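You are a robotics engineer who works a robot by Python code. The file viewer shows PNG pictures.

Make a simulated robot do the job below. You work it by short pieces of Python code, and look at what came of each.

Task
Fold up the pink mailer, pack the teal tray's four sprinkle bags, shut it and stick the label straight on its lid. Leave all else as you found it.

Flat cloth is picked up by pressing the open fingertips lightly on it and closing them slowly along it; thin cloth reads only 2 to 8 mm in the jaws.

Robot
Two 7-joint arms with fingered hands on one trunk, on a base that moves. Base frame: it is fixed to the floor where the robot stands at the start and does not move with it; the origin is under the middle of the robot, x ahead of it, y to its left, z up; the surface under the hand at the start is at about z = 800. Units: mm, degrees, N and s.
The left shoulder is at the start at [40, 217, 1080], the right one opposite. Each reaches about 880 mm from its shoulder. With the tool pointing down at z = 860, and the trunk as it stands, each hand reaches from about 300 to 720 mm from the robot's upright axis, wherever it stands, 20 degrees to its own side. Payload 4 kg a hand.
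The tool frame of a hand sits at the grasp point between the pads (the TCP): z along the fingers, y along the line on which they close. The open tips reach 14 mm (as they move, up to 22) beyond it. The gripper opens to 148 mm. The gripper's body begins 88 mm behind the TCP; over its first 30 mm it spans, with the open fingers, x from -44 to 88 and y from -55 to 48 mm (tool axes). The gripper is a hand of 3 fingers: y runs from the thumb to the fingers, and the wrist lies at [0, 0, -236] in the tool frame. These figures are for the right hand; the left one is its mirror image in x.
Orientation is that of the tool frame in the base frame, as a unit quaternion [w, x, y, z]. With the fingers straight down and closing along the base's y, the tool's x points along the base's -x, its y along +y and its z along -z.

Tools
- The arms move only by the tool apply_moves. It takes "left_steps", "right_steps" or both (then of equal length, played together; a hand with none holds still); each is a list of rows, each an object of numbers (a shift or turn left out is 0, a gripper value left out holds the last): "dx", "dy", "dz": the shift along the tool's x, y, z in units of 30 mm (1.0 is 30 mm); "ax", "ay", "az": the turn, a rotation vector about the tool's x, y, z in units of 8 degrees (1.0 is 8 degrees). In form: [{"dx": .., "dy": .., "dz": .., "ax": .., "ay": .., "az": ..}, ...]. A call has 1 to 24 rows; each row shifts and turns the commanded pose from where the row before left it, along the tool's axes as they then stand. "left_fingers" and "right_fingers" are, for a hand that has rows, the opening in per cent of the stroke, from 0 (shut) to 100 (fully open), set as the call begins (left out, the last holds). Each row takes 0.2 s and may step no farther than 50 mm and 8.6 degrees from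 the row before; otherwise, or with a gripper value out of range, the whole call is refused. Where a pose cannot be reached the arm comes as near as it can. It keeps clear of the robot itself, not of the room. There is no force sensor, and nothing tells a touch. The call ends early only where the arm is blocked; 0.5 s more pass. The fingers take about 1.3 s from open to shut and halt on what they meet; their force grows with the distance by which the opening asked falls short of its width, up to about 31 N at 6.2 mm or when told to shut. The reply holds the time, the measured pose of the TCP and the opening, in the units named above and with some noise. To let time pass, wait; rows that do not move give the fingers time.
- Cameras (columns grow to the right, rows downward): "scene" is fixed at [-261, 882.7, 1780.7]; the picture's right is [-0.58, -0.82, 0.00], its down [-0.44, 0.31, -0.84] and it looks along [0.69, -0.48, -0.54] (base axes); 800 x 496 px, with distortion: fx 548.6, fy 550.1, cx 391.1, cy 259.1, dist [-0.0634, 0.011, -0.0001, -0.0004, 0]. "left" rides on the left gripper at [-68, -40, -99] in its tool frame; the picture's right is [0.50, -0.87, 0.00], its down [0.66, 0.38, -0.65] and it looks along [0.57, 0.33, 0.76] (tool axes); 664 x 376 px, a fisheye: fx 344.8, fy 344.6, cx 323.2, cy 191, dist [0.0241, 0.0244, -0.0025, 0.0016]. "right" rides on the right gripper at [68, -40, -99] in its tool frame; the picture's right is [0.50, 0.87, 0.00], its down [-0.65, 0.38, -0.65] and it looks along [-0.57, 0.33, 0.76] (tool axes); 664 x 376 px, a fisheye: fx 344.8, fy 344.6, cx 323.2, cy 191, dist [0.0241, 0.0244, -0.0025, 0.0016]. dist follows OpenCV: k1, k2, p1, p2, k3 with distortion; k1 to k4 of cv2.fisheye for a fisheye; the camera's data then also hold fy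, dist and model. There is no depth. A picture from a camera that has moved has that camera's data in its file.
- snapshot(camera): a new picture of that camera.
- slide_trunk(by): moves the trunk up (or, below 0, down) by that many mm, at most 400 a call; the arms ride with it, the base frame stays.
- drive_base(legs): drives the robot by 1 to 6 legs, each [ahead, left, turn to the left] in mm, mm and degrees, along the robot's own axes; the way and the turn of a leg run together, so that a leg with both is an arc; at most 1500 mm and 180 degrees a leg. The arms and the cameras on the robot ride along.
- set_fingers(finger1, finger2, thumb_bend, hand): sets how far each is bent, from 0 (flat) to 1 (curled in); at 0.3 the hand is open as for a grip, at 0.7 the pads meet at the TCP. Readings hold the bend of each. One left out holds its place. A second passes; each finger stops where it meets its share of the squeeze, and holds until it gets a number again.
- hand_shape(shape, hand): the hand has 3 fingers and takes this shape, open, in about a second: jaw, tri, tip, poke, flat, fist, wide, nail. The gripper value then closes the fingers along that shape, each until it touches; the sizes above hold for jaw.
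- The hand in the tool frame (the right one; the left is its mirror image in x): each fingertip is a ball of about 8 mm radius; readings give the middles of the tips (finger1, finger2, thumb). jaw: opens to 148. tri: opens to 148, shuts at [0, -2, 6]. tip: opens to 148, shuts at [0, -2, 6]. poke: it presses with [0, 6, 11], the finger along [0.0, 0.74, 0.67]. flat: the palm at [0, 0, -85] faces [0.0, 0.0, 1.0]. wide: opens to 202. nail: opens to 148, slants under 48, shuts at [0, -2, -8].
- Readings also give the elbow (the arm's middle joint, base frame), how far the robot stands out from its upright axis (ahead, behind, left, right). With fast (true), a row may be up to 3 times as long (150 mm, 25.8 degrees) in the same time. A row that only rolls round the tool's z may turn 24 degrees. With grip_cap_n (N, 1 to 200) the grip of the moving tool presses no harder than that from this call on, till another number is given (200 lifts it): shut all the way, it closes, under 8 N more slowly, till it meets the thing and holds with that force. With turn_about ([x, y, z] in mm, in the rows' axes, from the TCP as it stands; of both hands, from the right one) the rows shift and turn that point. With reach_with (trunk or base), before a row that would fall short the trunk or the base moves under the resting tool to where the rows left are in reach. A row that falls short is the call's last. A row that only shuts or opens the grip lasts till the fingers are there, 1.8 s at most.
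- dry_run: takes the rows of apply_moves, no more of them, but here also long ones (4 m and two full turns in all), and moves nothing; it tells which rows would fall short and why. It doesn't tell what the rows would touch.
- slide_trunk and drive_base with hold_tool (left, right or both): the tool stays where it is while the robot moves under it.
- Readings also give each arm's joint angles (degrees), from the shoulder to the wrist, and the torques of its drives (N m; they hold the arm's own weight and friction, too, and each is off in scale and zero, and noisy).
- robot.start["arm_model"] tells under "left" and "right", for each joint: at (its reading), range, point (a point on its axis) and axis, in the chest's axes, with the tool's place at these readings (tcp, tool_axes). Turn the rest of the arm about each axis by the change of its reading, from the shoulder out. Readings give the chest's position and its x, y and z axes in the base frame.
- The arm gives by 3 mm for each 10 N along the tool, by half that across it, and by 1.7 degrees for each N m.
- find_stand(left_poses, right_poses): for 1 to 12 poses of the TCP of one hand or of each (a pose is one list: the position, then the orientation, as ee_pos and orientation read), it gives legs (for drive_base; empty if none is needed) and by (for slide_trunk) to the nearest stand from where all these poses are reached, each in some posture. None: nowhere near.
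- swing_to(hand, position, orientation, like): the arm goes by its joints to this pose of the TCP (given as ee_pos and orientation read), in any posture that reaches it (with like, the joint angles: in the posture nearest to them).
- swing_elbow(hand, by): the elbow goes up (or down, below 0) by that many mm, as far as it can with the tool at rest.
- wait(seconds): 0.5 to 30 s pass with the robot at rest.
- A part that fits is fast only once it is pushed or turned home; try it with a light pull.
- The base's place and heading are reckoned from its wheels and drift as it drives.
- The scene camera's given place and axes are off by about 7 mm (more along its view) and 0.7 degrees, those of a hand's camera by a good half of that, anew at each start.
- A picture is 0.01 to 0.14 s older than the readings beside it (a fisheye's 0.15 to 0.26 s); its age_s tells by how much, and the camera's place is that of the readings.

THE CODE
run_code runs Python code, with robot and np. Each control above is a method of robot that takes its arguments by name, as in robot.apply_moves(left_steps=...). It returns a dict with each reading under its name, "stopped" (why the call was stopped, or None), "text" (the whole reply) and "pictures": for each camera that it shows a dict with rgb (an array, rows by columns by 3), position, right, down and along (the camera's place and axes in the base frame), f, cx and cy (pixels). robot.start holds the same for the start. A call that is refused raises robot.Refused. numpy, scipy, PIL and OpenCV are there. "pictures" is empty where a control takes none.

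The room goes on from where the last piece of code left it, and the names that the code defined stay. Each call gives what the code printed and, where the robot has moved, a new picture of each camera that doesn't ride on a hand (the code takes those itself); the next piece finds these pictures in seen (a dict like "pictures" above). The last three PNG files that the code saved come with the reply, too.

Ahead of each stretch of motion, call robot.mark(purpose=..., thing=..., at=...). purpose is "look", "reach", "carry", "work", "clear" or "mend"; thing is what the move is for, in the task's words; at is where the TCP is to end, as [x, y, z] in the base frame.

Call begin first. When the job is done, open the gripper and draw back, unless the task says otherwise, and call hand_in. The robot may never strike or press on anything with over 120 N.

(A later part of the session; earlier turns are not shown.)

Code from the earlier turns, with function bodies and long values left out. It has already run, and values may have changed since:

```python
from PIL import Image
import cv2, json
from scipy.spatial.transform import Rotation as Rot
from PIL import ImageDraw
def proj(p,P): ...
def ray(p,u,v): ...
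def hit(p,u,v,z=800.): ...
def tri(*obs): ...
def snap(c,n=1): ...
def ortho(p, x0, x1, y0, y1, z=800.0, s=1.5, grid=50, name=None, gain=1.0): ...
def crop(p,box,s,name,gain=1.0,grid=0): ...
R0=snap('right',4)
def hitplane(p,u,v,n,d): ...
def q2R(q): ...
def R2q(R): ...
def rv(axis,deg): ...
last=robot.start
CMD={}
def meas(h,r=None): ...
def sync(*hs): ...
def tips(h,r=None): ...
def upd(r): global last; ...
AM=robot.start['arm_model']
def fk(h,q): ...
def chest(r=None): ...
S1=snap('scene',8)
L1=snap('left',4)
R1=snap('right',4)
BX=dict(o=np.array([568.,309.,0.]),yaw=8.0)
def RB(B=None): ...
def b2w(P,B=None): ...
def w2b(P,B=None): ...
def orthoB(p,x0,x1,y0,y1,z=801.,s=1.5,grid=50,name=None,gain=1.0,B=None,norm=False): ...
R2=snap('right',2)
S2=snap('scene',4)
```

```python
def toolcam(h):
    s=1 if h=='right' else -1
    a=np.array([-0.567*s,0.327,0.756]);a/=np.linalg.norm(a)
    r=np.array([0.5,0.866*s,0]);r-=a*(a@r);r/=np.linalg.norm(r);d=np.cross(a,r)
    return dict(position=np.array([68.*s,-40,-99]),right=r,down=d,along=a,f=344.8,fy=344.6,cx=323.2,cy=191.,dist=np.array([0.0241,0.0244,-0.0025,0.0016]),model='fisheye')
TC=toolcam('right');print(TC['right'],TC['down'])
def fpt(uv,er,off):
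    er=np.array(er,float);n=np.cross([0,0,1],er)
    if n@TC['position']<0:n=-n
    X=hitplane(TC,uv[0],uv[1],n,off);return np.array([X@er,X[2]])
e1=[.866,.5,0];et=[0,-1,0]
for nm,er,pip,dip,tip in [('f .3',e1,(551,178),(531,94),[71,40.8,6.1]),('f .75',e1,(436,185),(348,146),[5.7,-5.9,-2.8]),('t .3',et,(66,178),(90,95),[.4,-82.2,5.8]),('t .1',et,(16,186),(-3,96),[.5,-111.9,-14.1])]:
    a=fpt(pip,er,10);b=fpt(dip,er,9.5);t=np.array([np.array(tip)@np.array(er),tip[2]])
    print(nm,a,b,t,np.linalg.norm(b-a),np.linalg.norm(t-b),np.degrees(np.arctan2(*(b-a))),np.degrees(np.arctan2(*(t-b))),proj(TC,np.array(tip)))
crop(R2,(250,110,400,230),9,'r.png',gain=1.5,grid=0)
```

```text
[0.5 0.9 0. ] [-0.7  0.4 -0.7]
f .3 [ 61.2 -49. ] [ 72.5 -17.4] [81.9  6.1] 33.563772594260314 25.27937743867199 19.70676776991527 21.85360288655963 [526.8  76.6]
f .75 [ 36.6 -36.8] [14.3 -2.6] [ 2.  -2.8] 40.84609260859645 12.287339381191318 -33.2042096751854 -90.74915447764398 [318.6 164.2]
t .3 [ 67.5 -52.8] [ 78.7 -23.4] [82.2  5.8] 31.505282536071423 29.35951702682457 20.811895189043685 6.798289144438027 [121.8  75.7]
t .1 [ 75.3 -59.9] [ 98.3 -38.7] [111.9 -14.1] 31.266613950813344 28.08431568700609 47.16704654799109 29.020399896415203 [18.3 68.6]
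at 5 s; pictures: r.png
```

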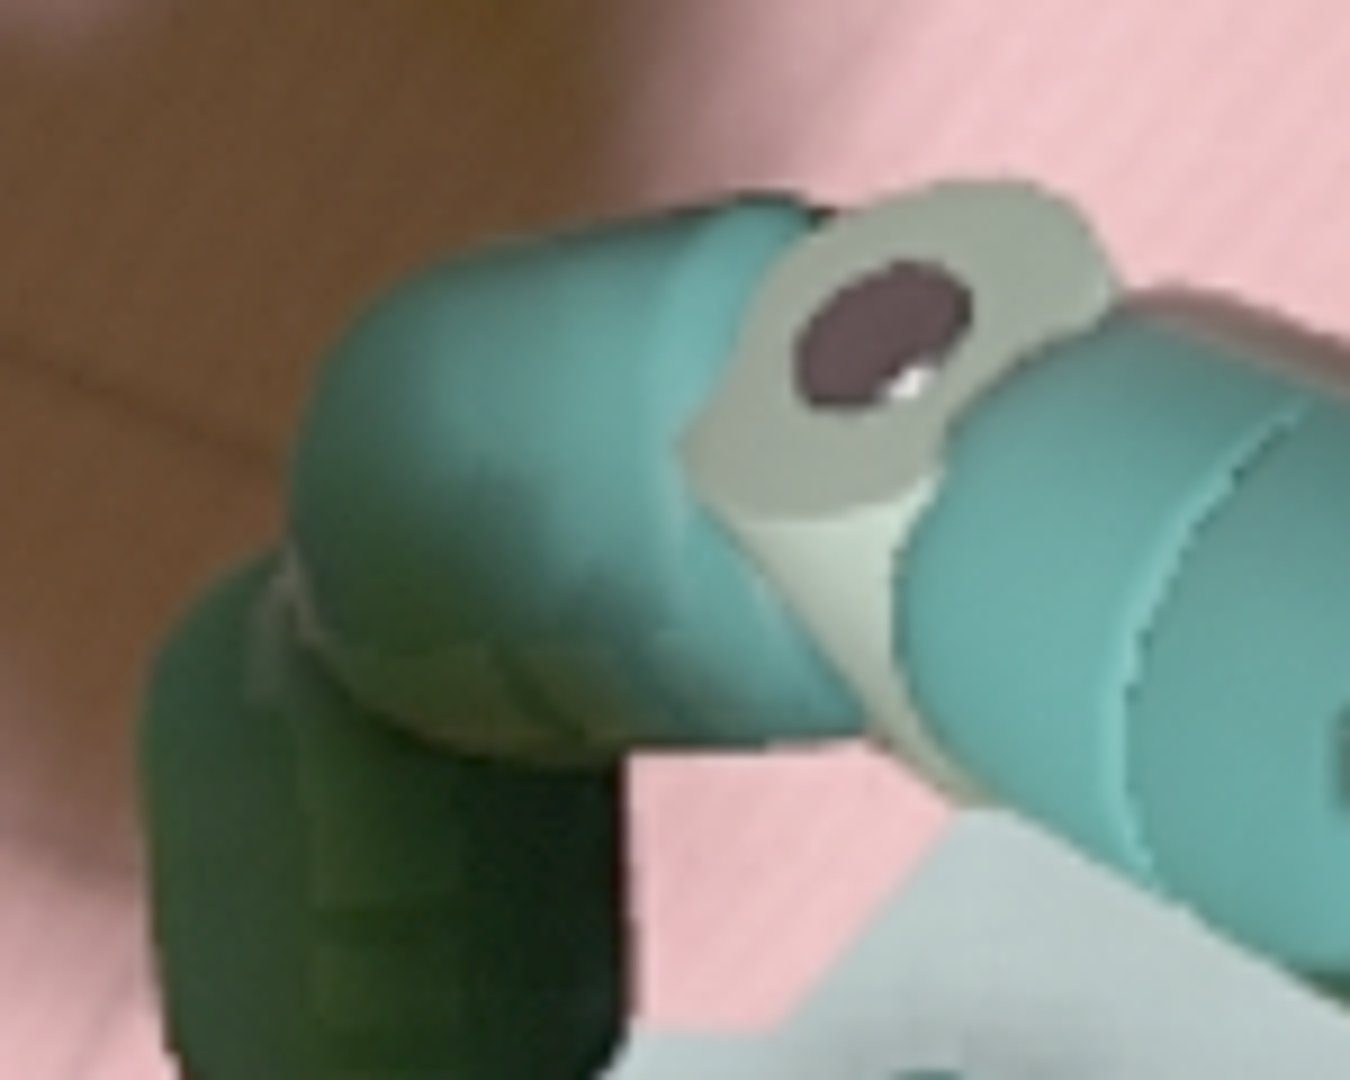

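```python
lib='''
BX.setdefault('z',801.5)
def mir(poly,su,sv): return [(su*a,sv*b) for a,b in poly]
EAR=[(83,120),(83,193),(86,196),(135,196),(147,171),(151,120)]
WING=[(154,113),(160,128),(172,144),(190,159),(220,177),(281,177),(301,113)]
PAN={'floor':(None,None,None,[(-80,-124.5),(-80,124.5),(80,124.5),(80,-124.5)]),
 'front':('floor',(-80,0),(0,1),[(-80,-120),(-153.5,-120),(-153.5,-11),(-146,-8),(-143,0),(-146,8),(-153.5,11),(-153.5,120),(-80,120)]),
 'back':('floor',(80,0),(0,-1),[(80,-120),(152.5,-120),(152.5,120),(80,120)]),
 'lid':('back',(152.5,0),(0,-1),[(152.5,-113),(308.5,-113),(308.5,113),(152.5,113)]),
 'tuck':('lid',(308.5,0),(0,-1),[(308.5,-108),(358,-108),(372,-102),(378,-88),(378,88),(372,102),(358,108),(308.5,108)])}
for s,n in ((1,'L'),(-1,'R')):
    PAN['ef'+n]=('front',(0,120*s),(s,0),mir(EAR,-1,s))
    PAN['eb'+n]=('back',(0,120*s),(s,0),mir(EAR,1,s))
    PAN['w'+n]=('lid',(0,113*s),(s,0),mir(WING,1,s))
    PAN['o'+n]=('floor',(0,124.5*s),(s,0),mir([(-81,124.5),(-81,197.5),(81,197.5),(81,124.5)],1,s))
    PAN['s'+n]=('o'+n,(0,197.5*s),(s,0),mir([(-77,197.5),(-77,205),(77,205),(77,197.5)],1,s))
    PAN['i'+n]=('s'+n,(0,205*s),(s,0),mir([(-77,205),(-74,276),(74,276),(77,205)],1,s))
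def panT(name,ang):
    par,c,ax,_=PAN[name]
    if par is None: return np.eye(3),np.zeros(3)
    R,t=panT(par,ang);Ri=rv([ax[0],ax[1],0],ang.get(name,0));c=np.array([c[0],c[1],0.])
    return R@Ri,t+R@(c-Ri@c)
def panP(name,uvn,ang,B=None):
    B=B or BX
    R,t=panT(name,ang);P=np.asarray(uvn,float)
    if P.shape[-1]==2:P=np.concatenate([P,np.zeros(P.shape[:-1]+(1,))],-1)
    return P@R.T+t+np.array([0,0,B['z']])
def overlay(p,ang,name,box=None,s=2,B=None,gain=1.0,extra=(),only=None):
    box=box or (0,0,p['rgb'].shape[1],p['rgb'].shape[0])
    I=crop(p,box,s,None,gain=gain);D=ImageDraw.Draw(I,'RGBA')
    def px(W): return [tuple(x) for x in (proj(p,W)-np.array(box[:2])+.5)*s]
    for n in (only or PAN):
        P=b2w(panP(n,PAN[n][3],ang,B),B);P=np.vstack([P,P[:1]])
        for a,b in zip(P[:-1],P[1:]):
            W=np.linspace(a,b,10)
            if np.min((W-p['position'])@p['along'])<5: continue
            D.line(px(W),fill=(0,60,255,170),width=1)
    for W in extra:
        x,y=px(np.array([W]))[0];D.ellipse([x-3,y-3,x+3,y+3],outline=(255,255,0))
    if name:I.save(name)
    return I
def frame(z,y):
    z=np.array(z,float);z/=np.linalg.norm(z);y=np.array(y,float);y-=z*(z@y);y/=np.linalg.norm(y)
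    return np.stack([np.cross(y,z),y,z],1)
def hpr(head,pitch,roll=0):
    # box-frame orientation: tool z heads 'head' deg from +u, 'pitch' deg below level; y up for roll 0
    h,p=np.radians([head,pitch]);d=np.array([np.cos(h),np.sin(h),0])
    return frame(d*np.cos(p)-np.array([0,0,np.sin(p)]),d*np.sin(p)+np.array([0,0,np.cos(p)]))@rv([0,0,1],roll)
def poseB(P,Rb,loc=(0,0,0),B=None):
    R=RB(B)@Rb;return b2w(P,B)-R@np.array(loc,float),R
def rang(Ra,Rb): return np.degrees(np.linalg.norm(Rot.from_matrix(Ra.T@Rb).as_rotvec()))
def lerp(a,b,t,loc=np.zeros(3)):
    R=a[1]@Rot.from_rotvec(Rot.from_matrix(a[1].T@b[1]).as_rotvec()*t).as_matrix()
    return (a[0]+a[1]@loc)*(1-t)+(b[0]+b[1]@loc)*t-R@loc,R
def path(start,way,mm=35,deg=7.5,loc=(0,0,0),n=None):
    loc=np.array(loc,float);W=[start]+list(way)
    c=[max(np.linalg.norm(b[0]-a[0])/mm,rang(a[1],b[1])/deg,1e-6) for a,b in zip(W[:-1],W[1:])]
    cs=np.concatenate([[0],np.cumsum(c)]);n=n or max(1,int(np.ceil(cs[-1]-1e-6)));out=[]
    for s in np.linspace(0,cs[-1],n+1)[1:]:
        i=min(np.searchsorted(cs,s-1e-9)-1,len(c)-1);i=max(i,0)
        out.append(lerp(W[i],W[i+1],(s-cs[i])/c[i],loc))
    return out
def rows(start,P):
    out=[];a=start
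    for b in P:
        d=a[1].T@(b[0]-a[0])/30;w=np.degrees(Rot.from_matrix(a[1].T@b[1]).as_rotvec())/8
        out.append(dict(zip(('dx','dy','dz','ax','ay','az'),[float(x) for x in np.r_[d,w]])));a=b
    return out
def report(hs=('left','right')):
    for h in hs:
        p,R=meas(h);print(h,'tcp_b',w2b(p),'err',(p-CMD[h][0])@RB(),'rot %.1f'%rang(R,CMD[h][1]),'q',last[h+'_joint angles'],'open',last[h+'_opening'])
def play(left=None,right=None,lf=None,rf=None,quiet=False,**kw):
    P={h:list(v) for h,v in (('left',left),('right',right)) if v}
    n=max(len(v) for v in P.values())
    for h in P:P[h]+=[P[h][-1]]*(n-len(P[h]))
    for i in range(0,n,24):
        a=dict(kw)
        for h in P:a[h+'_steps']=rows(CMD[h],P[h][i:i+24])
        if lf is not None:a['left_fingers']=lf
        if rf is not None:a['right_fingers']=rf
        upd(robot.apply_moves(**a))
        for h in P:CMD[h]=P[h][i:i+24][-1]
        if last['stopped']:
            print(last['text'][:400]);break
    if not quiet or last['stopped']:report(tuple(P))
    return not last['stopped']
def dry(left=None,right=None):
    a={}
    for h,v in (('left',left),('right',right)):
        if v:a[h+'_steps']=rows(CMD[h],v)
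    r=robot.dry_run(**a);print(r['text'] if isinstance(r,dict) and 'text' in r else r);return r
def iksim(h,P,q0=None,dz=0,shift=(0,0,0),verbose=True):
    q=np.array(q0 if q0 is not None else last[h+'_joint angles'],float);c,Rc=chest();c=c+np.array([0,0,dz])+np.array(shift)
    lim=np.array(AM[h]['range']);mid=lim.mean(1);half=(lim[:,1]-lim[:,0])/2;out=[];worst=0
    for p,R in P:
        pt=Rc.T@(p-c);Rt=Rc.T@R
        for it in range(40):
            x,Rx,pts,axs=fk(h,q)
            e=np.r_[(pt-x)/300,Rot.from_matrix(Rt@Rx.T).as_rotvec()]
            J=np.vstack([np.cross(axs,x-pts).T/300,axs.T])
            Ji=J.T@np.linalg.inv(J@J.T+1e-4*np.eye(6))
            g=-((q-mid)/half)**7*(0.15 if it<25 else 0)
            dq=Ji@e+(np.eye(7)-Ji@J)@g
            m=np.abs(dq).max()
            if m>.15:dq*=.15/m
            q=np.clip(q+np.degrees(dq),lim[:,0]+1,lim[:,1]-1)
        x,Rx,pts,axs=fk(h,q);err=np.linalg.norm(pt-x)+3*rang(Rx,Rt);worst=max(worst,err)
        out.append((q.copy(),err,w2b(c+Rc@pts[3]),w2b(c+Rc@pts[5])))
    if verbose:
        for q_,e_,el,wr in out[::max(1,len(out)//6)]+out[-1:]:print(h,q_.round(),'e %.1f'%e_,'elb',el.round(),'wr',wr.round())
        print('worst',round(worst,1))
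    return out
'''
exec(lib);open('lib1.py','w').write(lib)
overlay(R2,{},'a.png');overlay(S2,{},'b.png',box=(240,280,500,460),s=5)
print(w2b(np.array([58.4,235.2,0])),[w2b(meas(h)[0]) for h in ('left','right')])
```

```text
[-514.9   -2.2    0. ] [array([-82.6, 458.7, 985.6]), array([ -67.2,   62.7, 1011. ])]
at 5 s; pictures: a.png, b.png
```

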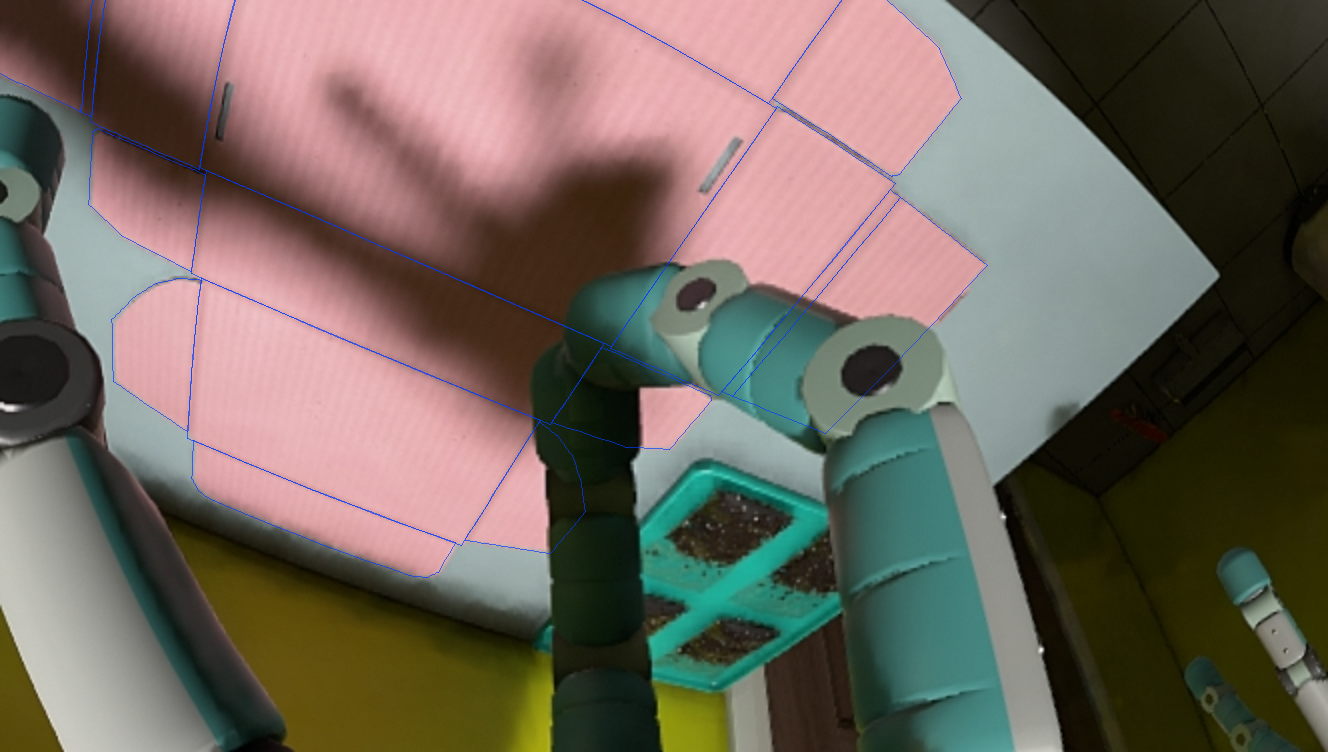

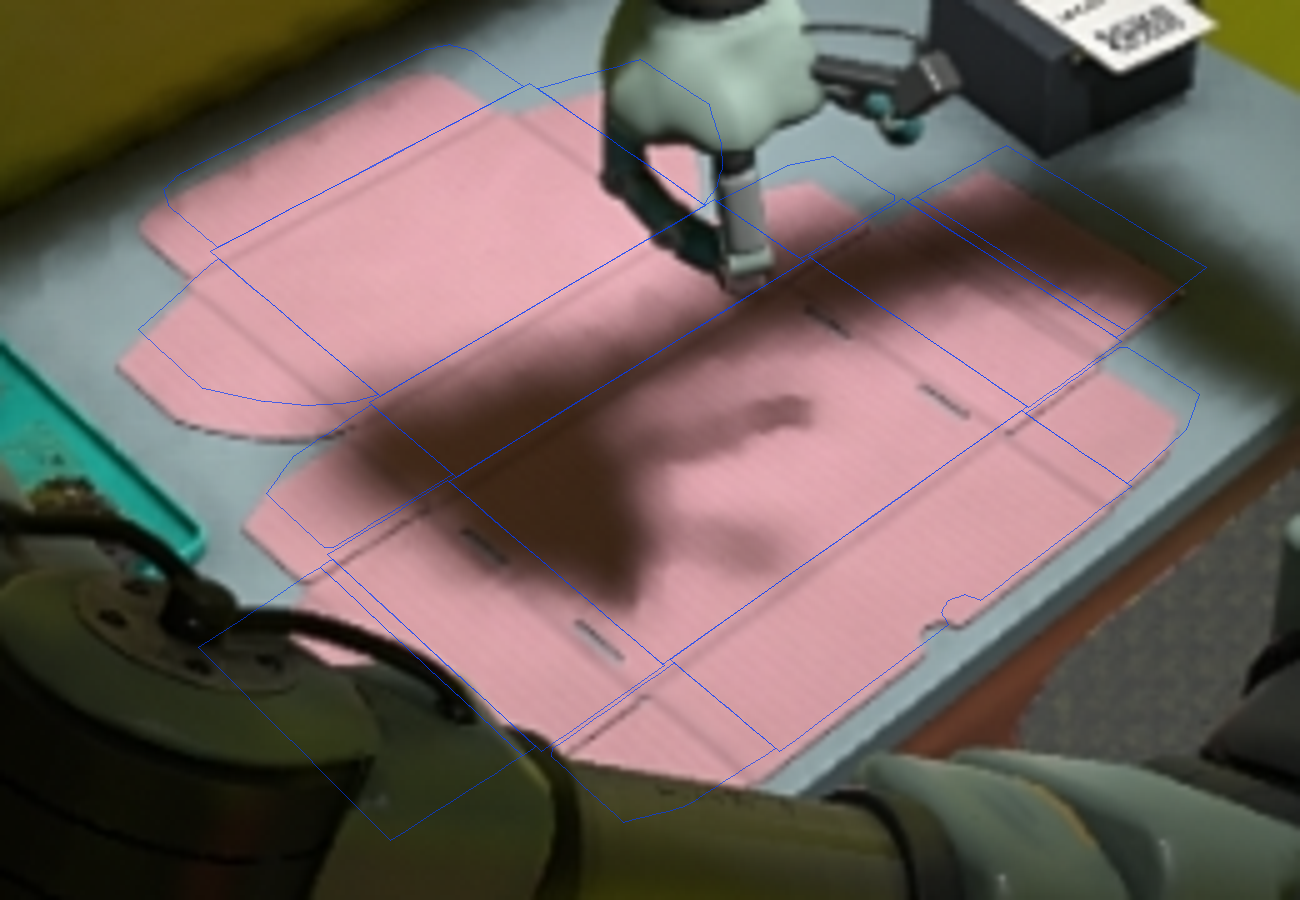

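```python
sync()
TH=np.array([0,-40,15.])
Z0=801.
def wallpt(th,r,n,v,hinge=80):
    t=np.radians(th);return np.array([hinge+r*np.cos(t)-n*np.sin(t),v,Z0+r*np.sin(t)+n*np.cos(t)])
Lw=[poseB([-40,160,900],hpr(-60,45),TH),poseB([-30,100,811],hpr(-60,30),TH)]
PL=path(CMD['left'],Lw,loc=TH);print(len(PL));o=iksim('left',PL)
Rw=[poseB([150,-175,860],hpr(70,30),TH),poseB([168,-158,809],hpr(70,25),TH),poseB([176,-135,809],hpr(70,25),TH),
 poseB(wallpt(20,92,-9,-105),hpr(80,15,-15),TH),poseB(wallpt(55,75,-9,-105),hpr(85,18,-45),TH),poseB(wallpt(90,62,-9,-105),hpr(85,22,-65),TH),poseB(wallpt(120,62,-9,-105),hpr(95,28,-80),TH)]
PR=path(CMD['right'],Rw,loc=TH);print(len(PR));o=iksim('right',PR)
print(RB().T@Rw[-1][1])
r=dry(Lw,Rw[:2])
r=dry(None,Rw)
```

```text
24
left [ -24.  125.   19.   99.  -87.   88. -104.] e 0.0 elb [-356.  508. 1267.] wr [ -88.  444. 1218.]
left [ -26.  122.   27.  111.  -93.   77. -110.] e 0.0 elb [-357.  518. 1251.] wr [-112.  393. 1202.]
left [ -28.  123.   28.  120.  -96.   60. -119.] e 0.0 elb [-350.  516. 1250.] wr [-132.  356. 1180.]
left [ -31.  125.   27.  125.  -97.   42. -131.] e 0.0 elb [-334.  506. 1255.] wr [-141.  331. 1155.]
left [ -36.  129.   27.  126.  -93.   24. -150.] e 0.0 elb [-307.  490. 1258.] wr [-136.  311. 1129.]
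left [ -57.  124.   52.  123.  -88.   32. -171.] e 50.2 elb [-274.  505. 1185.] wr [-115.  289. 1106.]
left [ -65.  124.   56.  127. -163.   15. -117.] e 173.4 elb [-260.  504. 1159.] wr [-130.  272. 1074.]
worst 173.4
25
right [ 107.    9.  -85.   87.  143. -113.   28.] e 0.0 elb [-127. -248. 1187.] wr [ -49.   16. 1236.]
right [ 86.  30. -68.  90. 124. -96.   7.] e 0.0 elb [-147. -377. 1069.] wr [  17. -171. 1161.]
right [ 62.  32. -37.  70. 122. -90. -23.] e 0.0 elb [-184. -397.  953.] wr [  74. -336. 1043.]
right [ 56.  16. -11.  49. 115. -98. -47.] e 0.0 elb [-169. -312.  904.] wr [ 107. -333.  942.]
right [  54.   12.   -2.   52.  121. -115.  -65.] e 0.0 elb [-170. -295.  894.] wr [ 102. -332.  942.]
right [  47.   20.  -11.   74.  128. -112.  -82.] e 0.0 elb [-206. -337.  863.] wr [  52. -329.  969.]
right [  48.   28.  -23.   80.  138. -114. -104.] e 0.0 elb [-217. -380.  879.] wr [  37. -326.  983.]
right [  48.   28.  -23.   80.  138. -114. -104.] e 0.0 elb [-217. -380.  879.] wr [  37. -326.  983.]
worst 0.0
[[-0.1 -1.  -0.1]
 [-0.5 -0.   0.9]
 [-0.9  0.2 -0.5]]
left hand would fall short: row 1, 2 (row 1: joint 7 at its end (1 is at the shoulder); short by 21.0 mm and 10.0 degrees; another posture of the arm reaches the last pose; with reach_with the robot looks for a place from which the rows are in reach)
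left fingertips at the last pose, as now bent (base frame): [[487.0, 333.0, 886.0], [599.0, 421.0, 886.0], [505.0, 426.0, 780.0]]
right fingertips at the last pose, as now bent (base frame): [[750.0, 175.0, 846.0], [759.0, 173.0, 846.0], [743.0, 121.0, 755.0]]
every row is in reach
right fingertips at the last pose, as now bent (base frame): [[607.0, 191.0, 867.0], [608.0, 196.0, 876.0], [714.0, 199.0, 860.0]]
at 5 s; pictures: scene
```

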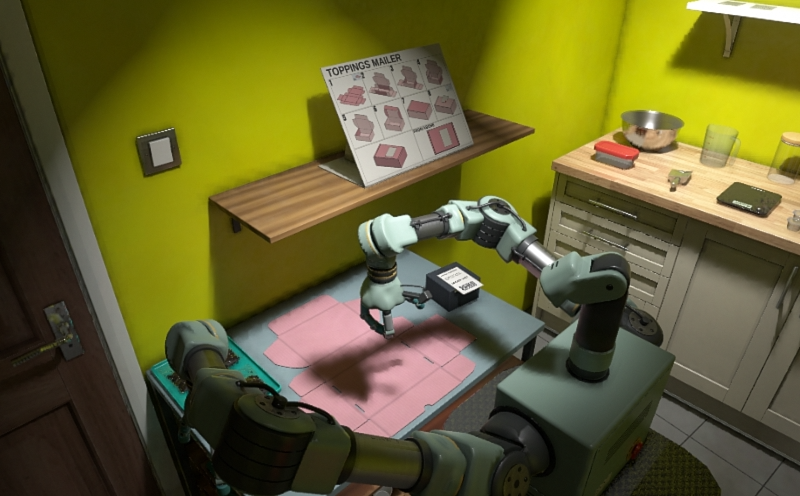

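```python
def ik(h,pose,q0,ez=None,dz=0,shift=(0,0,0),its=120):
    q=np.array(q0,float);c,Rc=chest();c=c+np.array([0,0,dz])+np.array(shift)
    lim=np.array(AM[h]['range']);mid=lim.mean(1);half=(lim[:,1]-lim[:,0])/2
    pt=Rc.T@(pose[0]-c);Rt=Rc.T@pose[1]
    for it in range(its):
        x,Rx,pts,axs=fk(h,q)
        e=np.r_[(pt-x)/300,Rot.from_matrix(Rt@Rx.T).as_rotvec()]
        J=np.vstack([np.cross(axs,x-pts).T/300,axs.T]);Ji=J.T@np.linalg.inv(J@J.T+1e-4*np.eye(6))
        g=-((q-mid)/half)**9*.3
        if ez is not None:
            Je=np.zeros(7);Je[:3]=np.cross(axs[:3],pts[3]-pts[:3])[:,2]/300
            g=g+Je*(ez-(c+Rc@pts[3])[2])/300*1.5
        if it>its-15:g*=0
        dq=Ji@e+(np.eye(7)-Ji@J)@g;m=np.abs(dq).max()
        if m>.2:dq*=.2/m
        q=np.clip(q+np.degrees(dq),lim[:,0]+1,lim[:,1]-1)
    x,Rx,pts,axs=fk(h,q)
    return q,np.linalg.norm(pt-x)+3*rang(Rx,Rt),w2b(c+Rc@pts[3])
for ez in (950,1050,1150):
  for w in (Rw[0],Rw[1],Rw[-1],poseB([-160,-85,809],hpr(40,25),TH),poseB([-20,-285,809],hpr(90,25),TH)):
    q,e,el=ik('right',w,last['right_joint angles'],ez);print('R',ez,q.round(),round(e,1),el.round())
for ez in (950,1050,1150):
  for w in (Lw[0],Lw[1],poseB([-20,285,809],hpr(-90,25),TH)):
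    q,e,el=ik('left',w,[80,40,60,90,-140,100,0],ez);print('L',ez,q.round(),round(e,1),el.round())
```

```text
R 950 [ 61.  31. -33.  63. 123. -90. -29.] 0.0 [-184. -391.  943.]
R 950 [ 59.  29. -40.  53. 130. -80. -46.] 0.0 [-182. -377.  932.]
R 950 [  56.   39.  -47.   80.  145.  -92. -119.] 0.0 [-218. -430.  931.]
R 950 [ 52.  59. -92. 143.  14. -77.  91.] 183.7 [-310. -515.  947.]
R 950 [  43.   52.  -30.   75.  158. -108.  -45.] 0.0 [-298. -495.  922.]
R 1050 [ 75.  40. -71.  63. 145. -67. -45.] 0.0 [-187. -432. 1012.]
R 1050 [ 69.  35. -68.  53. 151. -66. -58.] 0.0 [-178. -403.  976.]
R 1050 [  70.   45.  -74.   80.  157.  -77. -135.] 0.0 [-211. -454.  993.]
R 1050 [  79.   54. -124.  143.    5.  -82.  112.] 178.7 [-250. -498. 1018.]
R 1050 [ 52.  58. -51.  75. 163. -97. -56.] 11.0 [-298. -515.  962.]
R 1150 [ 84.  41. -89.  63. 159. -60. -55.] 0.0 [-185. -436. 1047.]
R 1150 [ 74.  36. -81.  53. 162. -62. -65.] 0.0 [-175. -407.  997.]
R 1150 [  77.   45.  -86.   80.  163.  -72. -142.] 1.6 [-207. -458. 1019.]
R 1150 [  92.   46. -141.  143.    0.  -89.  128.] 172.6 [-209. -467. 1064.]
R 1150 [ 56.  60. -60.  75. 163. -94. -60.] 32.6 [-297. -519.  977.]
L 950 [  53.   47.  -31.  123. -128.   99.  151.] 0.0 [-249.  470.  941.]
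L 950 [  42.   52.  -49.  123. -125.   53.  164.] 0.0 [-294.  488.  910.]
L 950 [ 48.  57. -44.  76. -79. 100.  65.] 0.0 [-299.  512.  951.]
L 1050 [  73.   59.  -63.  123. -112.   71.  163.] 0.0 [-264.  513. 1032.]
L 1050 [  51.   55.  -62.  123. -124.   43.  171.] 1.6 [-285.  501.  946.]
L 1050 [  81.   63. -101.   76.  -44.   83.   53.] 0.0 [-282.  527. 1043.]
L 1150 [ 106.   60. -106.  123.  -98.   46.  171.] 0.0 [-272.  518. 1129.]
L 1150 [  52.   56.  -63.  123. -124.   42.  171.] 4.1 [-284.  502.  950.]
L 1150 [  97.   59. -130.   76.  -26.   80.   42.] 0.0 [-263.  516. 1087.]
at 5 s; pictures: none, as the robot has not moved
```

```python
rng=np.random.default_rng(0)
def sols(h,pose,ez=1050,n=14,dz=0,shift=(0,0,0)):
    out=[];sg=-1 if h=='right' else 1
    for i in range(n):
        q0=[80,45,rng.choice([-70,70]),85,rng.uniform(-140,140),rng.choice([-90,90]),rng.uniform(-140,140)]
        q,e,el=ik(h,pose,q0,ez,dz=dz,shift=shift,its=80)
        if e<2 and not any(np.abs(q-o[0]).max()<25 for o in out):out.append((q,e,el))
    return sorted(out,key=lambda o:o[0][5])
KP={'right':{'bscoop':Rw[1],'bend':Rw[-1],'fscoop':poseB([-160,-85,809],hpr(50,25),TH),'sscoop':poseB([-20,-285,809],hpr(90,25),TH),'vert':poseB([0,-120,830],hpr(90,90)),'label':poseB([50,-350,858],hpr(-8,5))},
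'left':{'hold':Lw[1],'hold90':poseB([-30,100,811],hpr(-85,30),TH),'sscoop':poseB([-20,285,809],hpr(-90,25),TH),'vert':poseB([0,120,830],hpr(-90,90)),'bag':poseB([170,280,820],hpr(-90,90))}}
for h in KP:
    for k,w in KP[h].items():
        for q,e,el in sols(h,w):print(h,k,q.round(),el.round())
```

```text
right bscoop [  87.   -8.  114.   53.   -0. -126.  -75.] [-112. -195. 1046.]
right bscoop [ 69.  35. -68.  53. 151. -66. -58.] [-178. -403.  976.]
right bscoop [  92.   31. -130.   53. -147.  -58.  -92.] [-153. -389. 1073.]
right bscoop [  84.   35. -107.   53.  -24.   57.   71.] [-165. -405. 1038.]
right bscoop [ 87.  -8. 114.  53.  90. 126.  16.] [-112. -195. 1047.]
right bend [ 106.  -10.  143.   80.  -46. -128.  171.] [-121. -176. 1159.]
right bend [  70.   45.  -74.   80.  157.  -77. -135.] [-211. -454.  993.]
right bend [ 84.  45. -98.  80. -46.  67.  -6.] [-202. -457. 1046.]
right sscoop [  97.   58. -130.   75. -160.  -81.  -92.] [-263. -514. 1087.]
right sscoop [  81.   62. -101.   75.  -44.   84.   53.] [-282. -525. 1043.]
right sscoop [ 99.   8. 133.  75.  22. 150. -46.] [-120. -293. 1116.]
right vert [  85.   28.  -85.   94.  123. -114.   13.] [-141. -361. 1053.]
right vert [  87.   28.  -88.   94. -129.  111.  120.] [-140. -362. 1062.]
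right label [  89.  -21.  134.  123.   58. -121.  -86.] [-128. -106. 1053.]
right label [  74.   63. -113.  123.   -5.  -89.  142.] [-300. -531. 1015.]
right label [  78.   62. -119.  123.  122.   91.  -88.] [-292. -529. 1025.]
left hold [  83.   58. -103.  123.   57.  -21.   32.] [-255.  509. 1044.]
left hold [ 107.   49. -137.  123.  149.   14.  -69.] [-223.  479. 1132.]
left hold [  51.   55.  -62.  123. -124.   43.  171.] [-285.  501.  946.]
left hold [ 26. -10.  20. 123. 154. 163.  63.] [-288.  165.  767.]
left hold90 [ 77.  54. -92. 104. 143. -43. -53.] [-239.  492. 1024.]
left hold90 [ 108.   44. -139.  104. -159.  -32. -108.] [-202.  455. 1141.]
left hold90 [  83.   53. -101.  104.  -51.   39.  100.] [-233.  491. 1046.]
left sscoop [  99.    9.  133.   76.  -34. -150. -102.] [-117.  292. 1116.]
left sscoop [  81.   63. -101.   76.  -44.   83.   53.] [-282.  527. 1043.]
left sscoop [ 99.   9. 133.  76.  22. 150. -46.] [-117.  292. 1117.]
left vert [  85.   28.  -85.   95.  123. -114.   14.] [-138.  362. 1053.]
left vert [  87.   29.  -88.   95. -129.  111.  120.] [-138.  363. 1061.]
left bag [  86.    9.  -59.    8.   94. -110.  -56.] [-109.  246. 1070.]
left bag [  88.    1.   90.   12.  -56. -106.  -69.] [-109.  249. 1066.]
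left bag [  89.    9. -103.    8. -110.  105.   56.] [-109.  244. 1064.]
at 5 s; pictures: none, as the robot has not moved
```

```python
def jpath(h,q1,n=10):
    q0=np.array(last[h+'_joint angles']);c,Rc=chest()
    for t in np.linspace(0,1,n+1):
        x,R,pts,_=fk(h,q0+(np.array(q1)-q0)*t)
        print(h,'tcp',w2b(c+Rc@x).round(),'wr',w2b(c+Rc@pts[5]).round(),'el',w2b(c+Rc@pts[3]).round())
RP=poseB([150,-190,885],hpr(70,28),TH);LP=poseB([-30,150,900],hpr(-80,32),TH)
qR,e,el=ik('right',RP,[84,35,-107,53,-24,57,71],1070);print(qR,e,el);jpath('right',qR)
qL,e,el=ik('left',LP,[83,53,-101,104,-51,39,100],1060);print(qL,e,el);jpath('left',qL)
```

```text
[ 88.1  42.8 -94.8  62.8 -45.8  61.4  88.3] 1.1035964974627875e-08 [-189.8 -444.5 1066.9]
right tcp [ -72.   61. 1012.] wr [ -73.   61. 1248.] el [-132. -208. 1203.]
right tcp [   6.   73. 1009.] wr [ -38.   27. 1236.] el [-127. -234. 1190.]
right tcp [  92.   68. 1022.] wr [  -6.  -10. 1221.] el [-125. -259. 1176.]
right tcp [ 172.   47. 1051.] wr [  21.  -51. 1204.] el [-126. -284. 1161.]
right tcp [ 231.   15. 1088.] wr [  45.  -93. 1184.] el [-128. -309. 1147.]
right tcp [ 264.  -19. 1121.] wr [  64. -138. 1162.] el [-133. -333. 1132.]
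right tcp [ 270.  -47. 1137.] wr [  78. -184. 1138.] el [-140. -357. 1118.]
right tcp [ 256.  -69. 1125.] wr [  87. -232. 1114.] el [-150. -380. 1104.]
right tcp [ 231.  -92. 1081.] wr [  91. -281. 1088.] el [-161. -403. 1090.]
right tcp [ 196. -128. 1011.] wr [  89. -331. 1063.] el [-174. -424. 1078.]
right tcp [ 152. -185.  927.] wr [  81. -380. 1038.] el [-190. -445. 1067.]
[ 83.6  61.7 -83.7 108.9 -67.   53.2 117.1] 2.4517387033375273e-08 [-273.1  522.7 1060.3]
left tcp [-87. 456. 988.] wr [ -87.  456. 1224.] el [-357.  499. 1281.]
left tcp [-108.  488.  981.] wr [-128.  509. 1215.] el [-403.  527. 1261.]
left tcp [-122.  502.  963.] wr [-162.  547. 1191.] el [-439.  549. 1228.]
left tcp [-126.  497.  939.] wr [-183.  569. 1155.] el [-460.  566. 1188.]
left tcp [-118.  475.  914.] wr [-189.  574. 1116.] el [-467.  577. 1145.]
left tcp [-100.  437.  896.] wr [-180.  562. 1080.] el [-457.  582. 1103.]
left tcp [-78. 386. 888.] wr [-159.  535. 1052.] el [-434.  581. 1069.]
left tcp [-56. 327. 891.] wr [-132.  496. 1037.] el [-400.  574. 1045.]
left tcp [-38. 263. 904.] wr [-103.  447. 1036.] el [-358.  562. 1035.]
left tcp [-29. 200. 922.] wr [ -79.  394. 1047.] el [-315.  544. 1040.]
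left tcp [-29. 142. 942.] wr [ -63.  338. 1067.] el [-273.  523. 1060.]
at 5 s; pictures: none, as the robot has not moved
```

```python
RP0=poseB([0,-170,930],hpr(80,35),TH)
qR,e,el=ik('right',RP0,[84,45,-100,90,-44,57,80],1080);print(qR,e,el);jpath('right',qR)
```

```text
[ 89.4  57.8 -84.   99.8 -67.8  63.5 113.2] 2.3589375656780507e-08 [-258.4 -511.  1079.9]
right tcp [ -72.   61. 1012.] wr [ -73.   61. 1248.] el [-132. -208. 1203.]
right tcp [   2.   68. 1015.] wr [ -50.   20. 1240.] el [-128. -243. 1191.]
right tcp [  79.   65. 1039.] wr [ -32.  -21. 1229.] el [-129. -278. 1178.]
right tcp [ 141.   50. 1084.] wr [ -17.  -63. 1217.] el [-133. -312. 1164.]
right tcp [ 176.   27. 1137.] wr [  -7. -106. 1202.] el [-141. -346. 1150.]
right tcp [ 178.    5. 1183.] wr [  -1. -149. 1187.] el [-152. -378. 1136.]
right tcp [ 152.  -12. 1203.] wr [   1. -191. 1171.] el [-167. -408. 1122.]
right tcp [ 110.  -27. 1187.] wr [  -1. -233. 1154.] el [-186. -437. 1110.]
right tcp [  68.  -49. 1135.] wr [  -7. -273. 1138.] el [-207. -464. 1098.]
right tcp [  31.  -91. 1057.] wr [ -18. -312. 1122.] el [-231. -489. 1088.]
right tcp [   2. -160.  971.] wr [ -32. -350. 1107.] el [-258. -511. 1080.]
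at 5 s; pictures: none, as the robot has not moved
```

```python
robot.mark(purpose='reach',thing='pink mailer',at=[float(x) for x in RP[0]])
upd(robot.hand_shape(shape='flat',hand='right'));print(last['right_fingertips'],last['right_bend'],last['right_opening'])
sync()
W=poseB([10,-110,900],hpr(55,25),TH)
P=path(CMD['right'],[W],loc=TH);o=iksim('right',P)
r=dry(None,P)
```

```text
[[13.2, 11.9, 15.5], [-14.6, 6.1, 13.7], [0.0, 29.4, -6.4]] [0.61, 0.62, 0.75] 0.2
right [ 108.    9.  -85.   90.  143. -111.   32.] e 0.0 elb [-130. -246. 1194.] wr [ -66.   22. 1240.]
right [ 105.   15.  -83.   96.  136. -104.   32.] e 0.0 elb [-130. -286. 1178.] wr [ -67.  -18. 1230.]
right [102.  21. -81. 102. 129. -98.  32.] e 0.0 elb [-135. -323. 1157.] wr [ -70.  -58. 1216.]
right [ 98.  27. -78. 107. 122. -92.  32.] e 0.0 elb [-143. -359. 1133.] wr [ -74.  -97. 1200.]
right [ 93.  33. -75. 111. 116. -86.  31.] e 0.0 elb [-156. -392. 1106.] wr [ -79. -134. 1180.]
right [ 88.  38. -72. 115. 109. -80.  30.] e 0.0 elb [-173. -422. 1078.] wr [ -84. -169. 1157.]
right [ 82.  43. -68. 118. 102. -73.  28.] e 0.0 elb [-194. -448. 1050.] wr [ -90. -201. 1132.]
right [ 75.  48. -65. 120.  96. -65.  26.] e 0.0 elb [-218. -470. 1023.] wr [ -97. -231. 1104.]
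right [ 68.  52. -61. 121.  90. -56.  23.] e 0.0 elb [-244. -488.  999.] wr [-104. -258. 1074.]
right [ 60.  55. -58. 122.  84. -46.  20.] e 0.0 elb [-271. -502.  978.] wr [-111. -282. 1042.]
right [ 60.  55. -58. 122.  84. -46.  20.] e 0.0 elb [-271. -502.  978.] wr [-111. -282. 1042.]
worst 0.0
every row is in reach
right fingertips at the last pose, as now bent (base frame): [[590.0, 227.0, 946.0], [613.0, 212.0, 941.0], [596.0, 210.0, 972.0]]
at 6 s; pictures: scene
```

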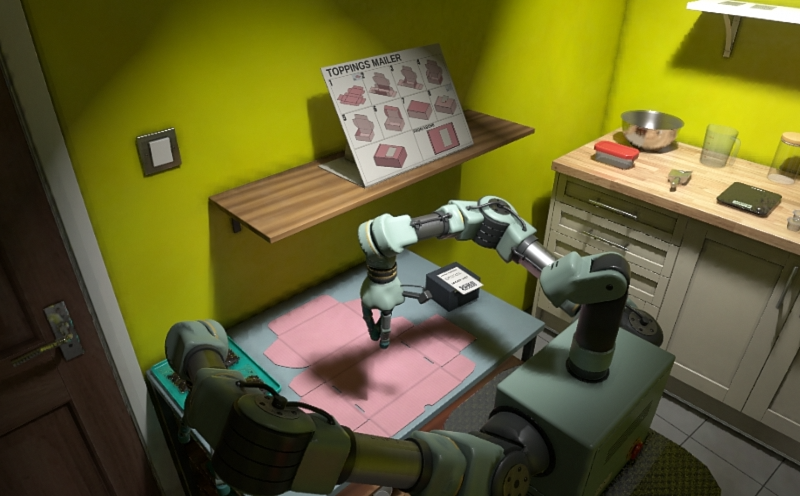

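```python
R3=snap('right',2);S3=snap('scene',4)
crop(R3,(0,0,664,376),2,'r.png',gain=1.5)
crop(S3,(330,240,450,380),8,'s.png',gain=1.5)
r=robot.snapshot(camera='right');print(r['text'])
```

```text
taken
at 6 s; pictures: r.png, s.png
```

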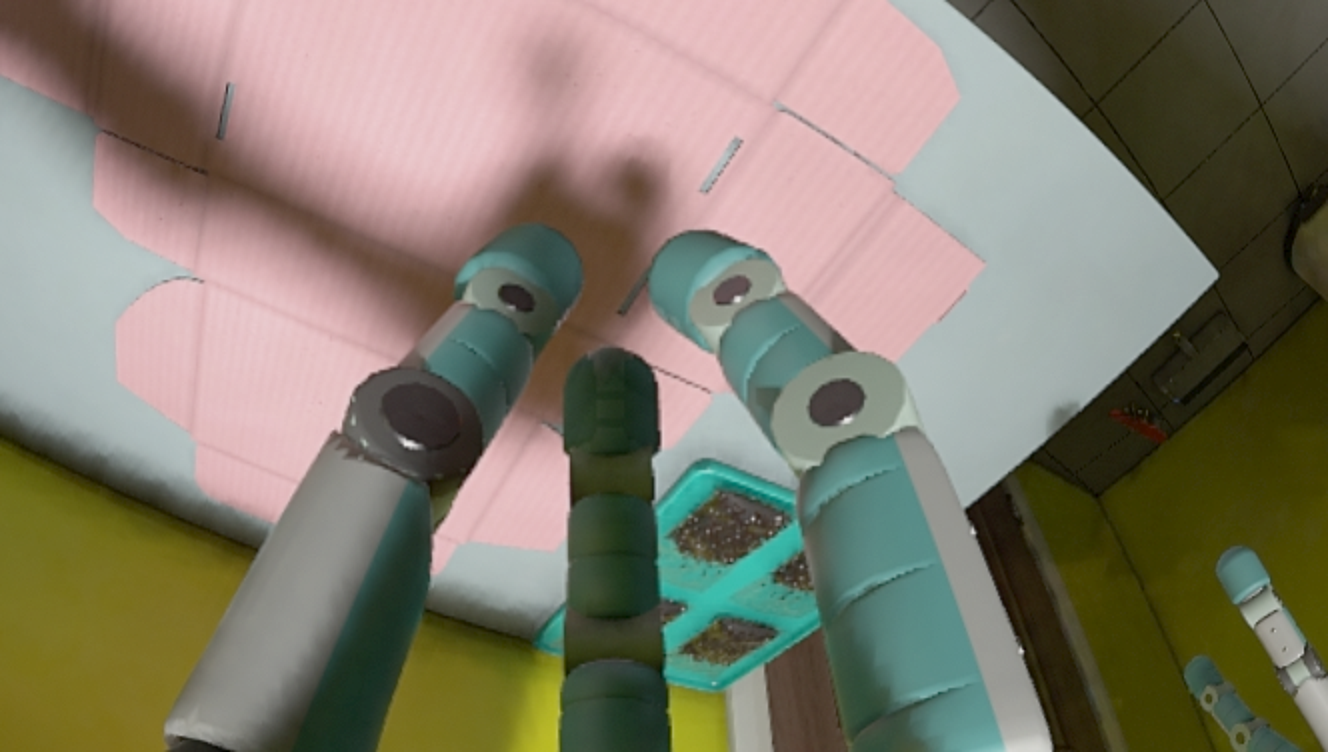

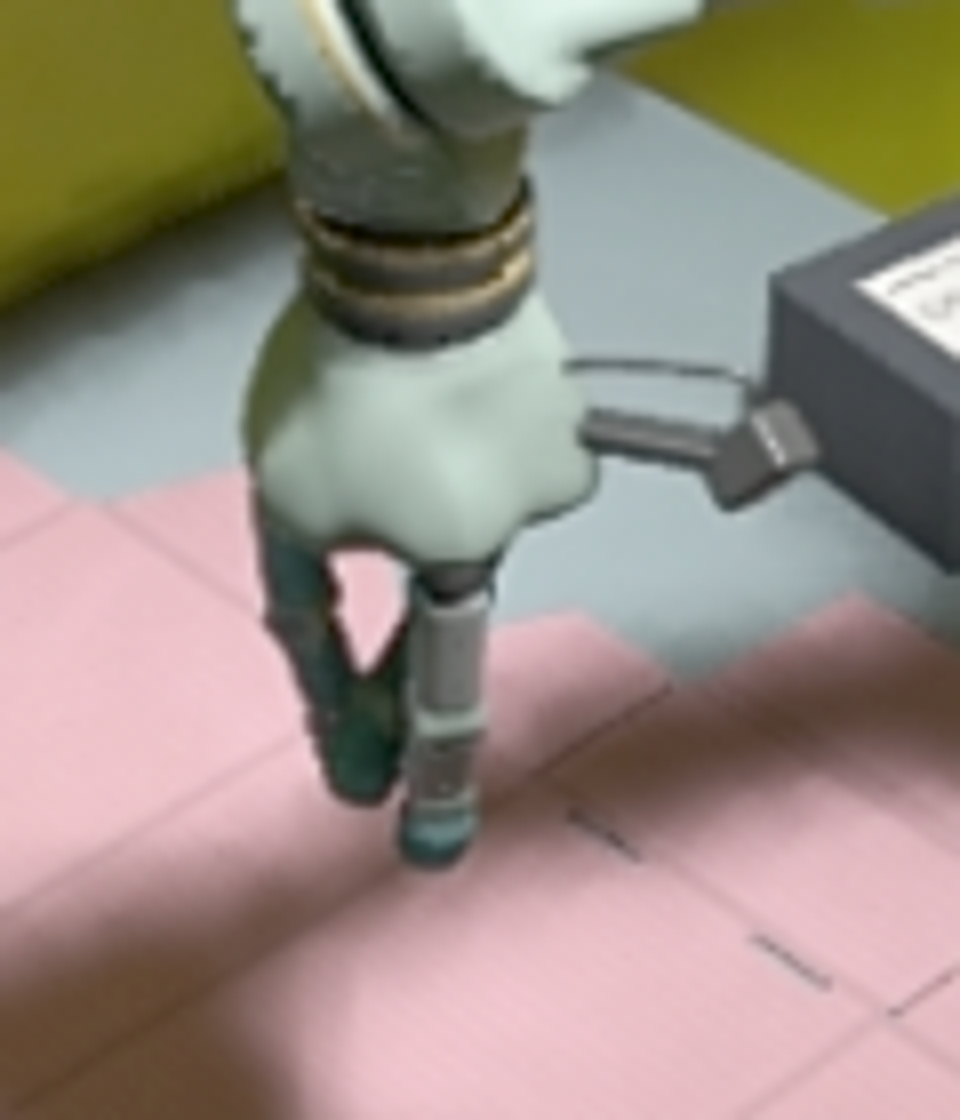

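```python
print(r.keys())
r=robot.dry_run(right_steps=[{"dx":0}]);print(r.keys());print(r['text'])
for k in r:
    if k not in('pictures','text'):print(k,r[k])
```

```text
dict_keys(['stopped', 'text', 'taken', 'pictures'])
dict_keys(['stopped', 'text', 'every row is in reach', 'right fingertips at the last pose, as now bent (base frame)', 'pictures'])
every row is in reach
right fingertips at the last pose, as now bent (base frame): [[477.0, 372.0, 995.0], [505.0, 370.0, 996.0], [488.0, 392.0, 1017.0]]
stopped None
every row is in reach 
right fingertips at the last pose, as now bent (base frame) [[477.0, 372.0, 995.0], [505.0, 370.0, 996.0], [488.0, 392.0, 1017.0]]
at 6 s; pictures: scene
```

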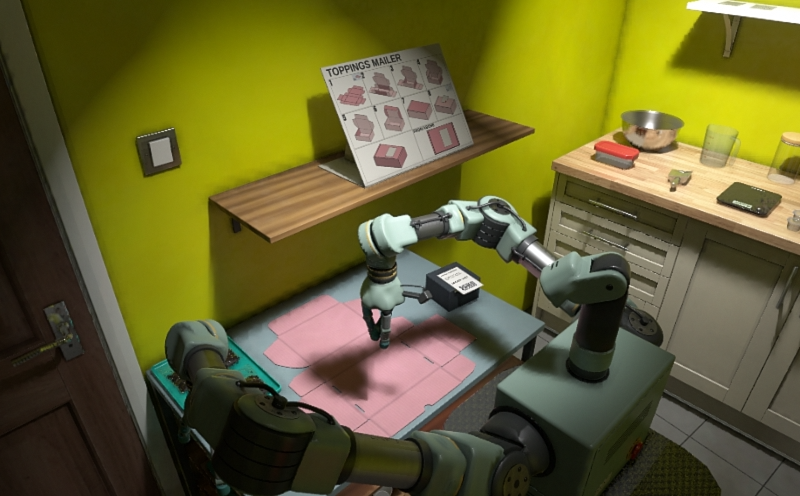

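```python
TH=np.array([0,-15,15.])
W=poseB([20,-110,930],hpr(55,22),TH)
play(right=path(CMD['right'],[W],loc=TH))
print(last['right_fingertips'],last['right_bend'],last['right_opening'],w2b(np.array(last['right_elbow'])))
RP=poseB([150,-190,885],hpr(70,34),TH)
qR,e,el=ik('right',RP,[84,35,-107,53,-24,57,71],1070);print(qR,e,el);jpath('right',qR)
R4=snap('right',2);overlay(R4,{},'r.png',gain=1.2)
```

```text
right tcp_b [  14.6 -115.5  951.2] err [-0.7  1.3  1.7] rot 0.2 q [48.0, 51.2, -40.3, 122.2, 87.9, -54.4, 15.9] open 142.1
[[11.0, 12.0, 14.1], [-15.3, 7.5, 15.0], [-0.1, 32.7, -9.7]] [0.61, 0.6, 0.77] 142.1 [-280.4 -490.1  929.3]
[ 88.5  42.3 -95.5  62.9 -53.2  62.9  92.5] 1.4853611034517706e-08 [-188.  -444.4 1066.7]
right tcp [  10. -117.  952.] wr [-115. -296. 1040.] el [-282. -492.  931.]
right tcp [  68. -129.  973.] wr [ -89. -294. 1033.] el [-268. -487.  940.]
right tcp [ 113. -140.  996.] wr [ -64. -294. 1026.] el [-256. -482.  950.]
right tcp [ 143. -147. 1019.] wr [ -40. -295. 1020.] el [-244. -477.  961.]
right tcp [ 161. -147. 1037.] wr [ -18. -298. 1014.] el [-233. -472.  974.]
right tcp [ 169. -140. 1045.] wr [   3. -305. 1011.] el [-223. -467.  987.]
right tcp [ 169. -131. 1040.] wr [  23. -313. 1009.] el [-214. -462. 1002.]
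right tcp [ 165. -125. 1020.] wr [  41. -325. 1011.] el [-205. -458. 1017.]
right tcp [ 159. -130.  986.] wr [  56. -340. 1016.] el [-198. -453. 1033.]
right tcp [ 154. -152.  946.] wr [  70. -357. 1024.] el [-193. -449. 1049.]
right tcp [ 149. -194.  906.] wr [  82. -377. 1038.] el [-188. -444. 1067.]
at 9 s; pictures: scene, r.png
```

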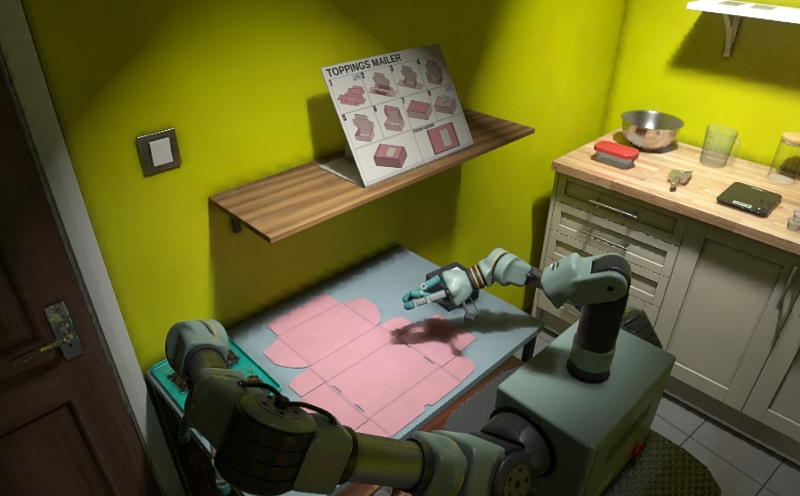

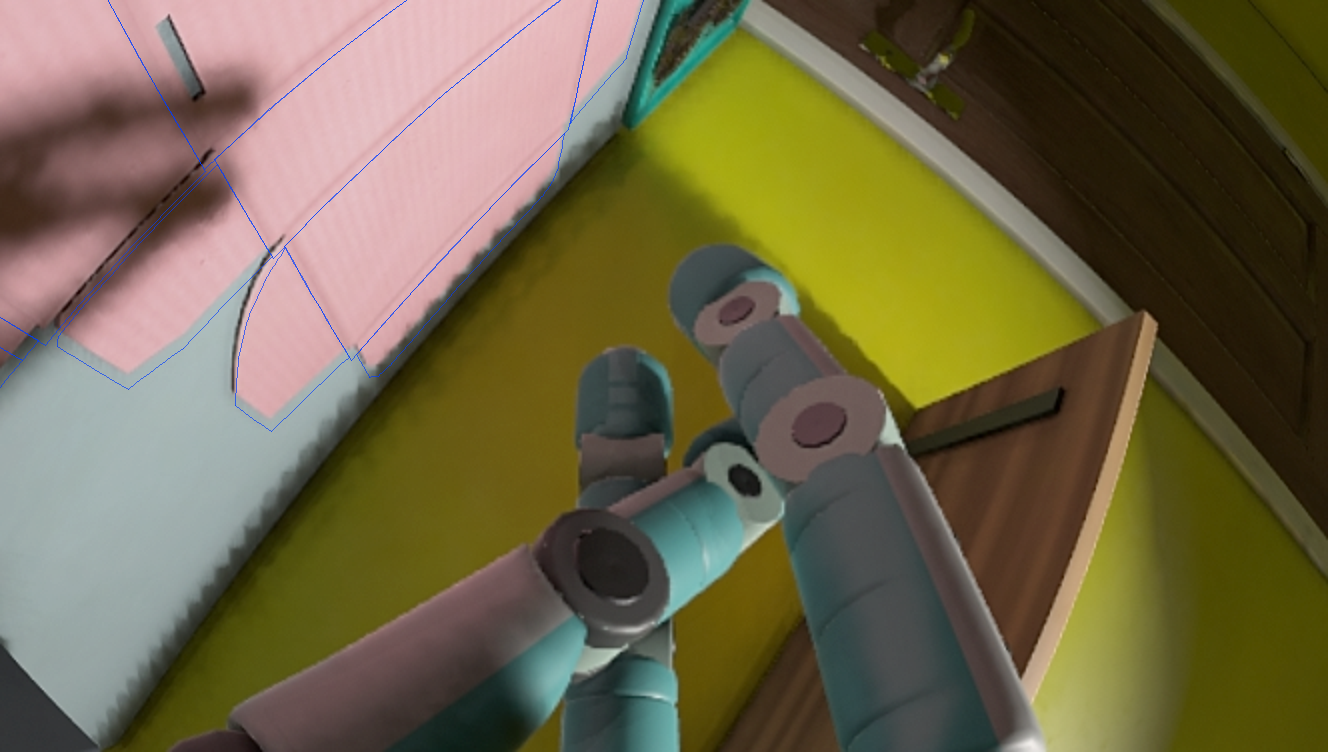

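```python
upd(robot.set_fingers(finger1=0.45,finger2=0.45,thumb_bend=0.52,hand='right'))
print(last['right_fingertips'],last['right_bend'])
TH=np.array(last['right_fingertips'][2])
RP=poseB([150,-190,865],hpr(70,38),TH)
qR,e,el=ik('right',RP,[84,35,-107,53,-24,57,71],1070);print(qR,e,el)
upd(robot.swing_to(hand='right',position=[float(x) for x in RP[0]],orientation=R2q(RP[1]),like=[float(x) for x in qR]))
CMD['right']=RP;report()
print(last['right_fingertips'],last['right_bend'],w2b(np.array(last['right_elbow'])))
R5=snap('right',3);overlay(R5,{},'r.png',gain=1.2)
```

```text
[[43.2, 24.4, 9.0], [-42.8, 25.2, 10.8], [-0.7, -17.3, 10.8]] [0.47, 0.46, 0.32]
[ 88.6  40.5 -97.3  62.4 -56.4  62.2  95.1] 1.903404178066351e-08 [-181.  -435.  1066.2]
left tcp_b [-82.4 458.1 985.7] err [ 0.  -0.5  0.1] rot 0.0 q [-22.4, 127.8, 13.4, 96.5, -82.0, 88.7, -102.3] open 148.1
right tcp_b [ 150.1 -187.7  884.9] err [ 0.1  0.  -0.4] rot 0.3 q [88.3, 41.3, -96.9, 63.4, -56.6, 62.1, 95.0] open 68.0
[[47.0, 26.6, 5.7], [-46.5, 27.1, 5.9], [0.1, -40.6, 6.2]] [0.45, 0.45, 0.52] [-183.8 -440.1 1067.7]
at 15 s; pictures: scene, r.png
```

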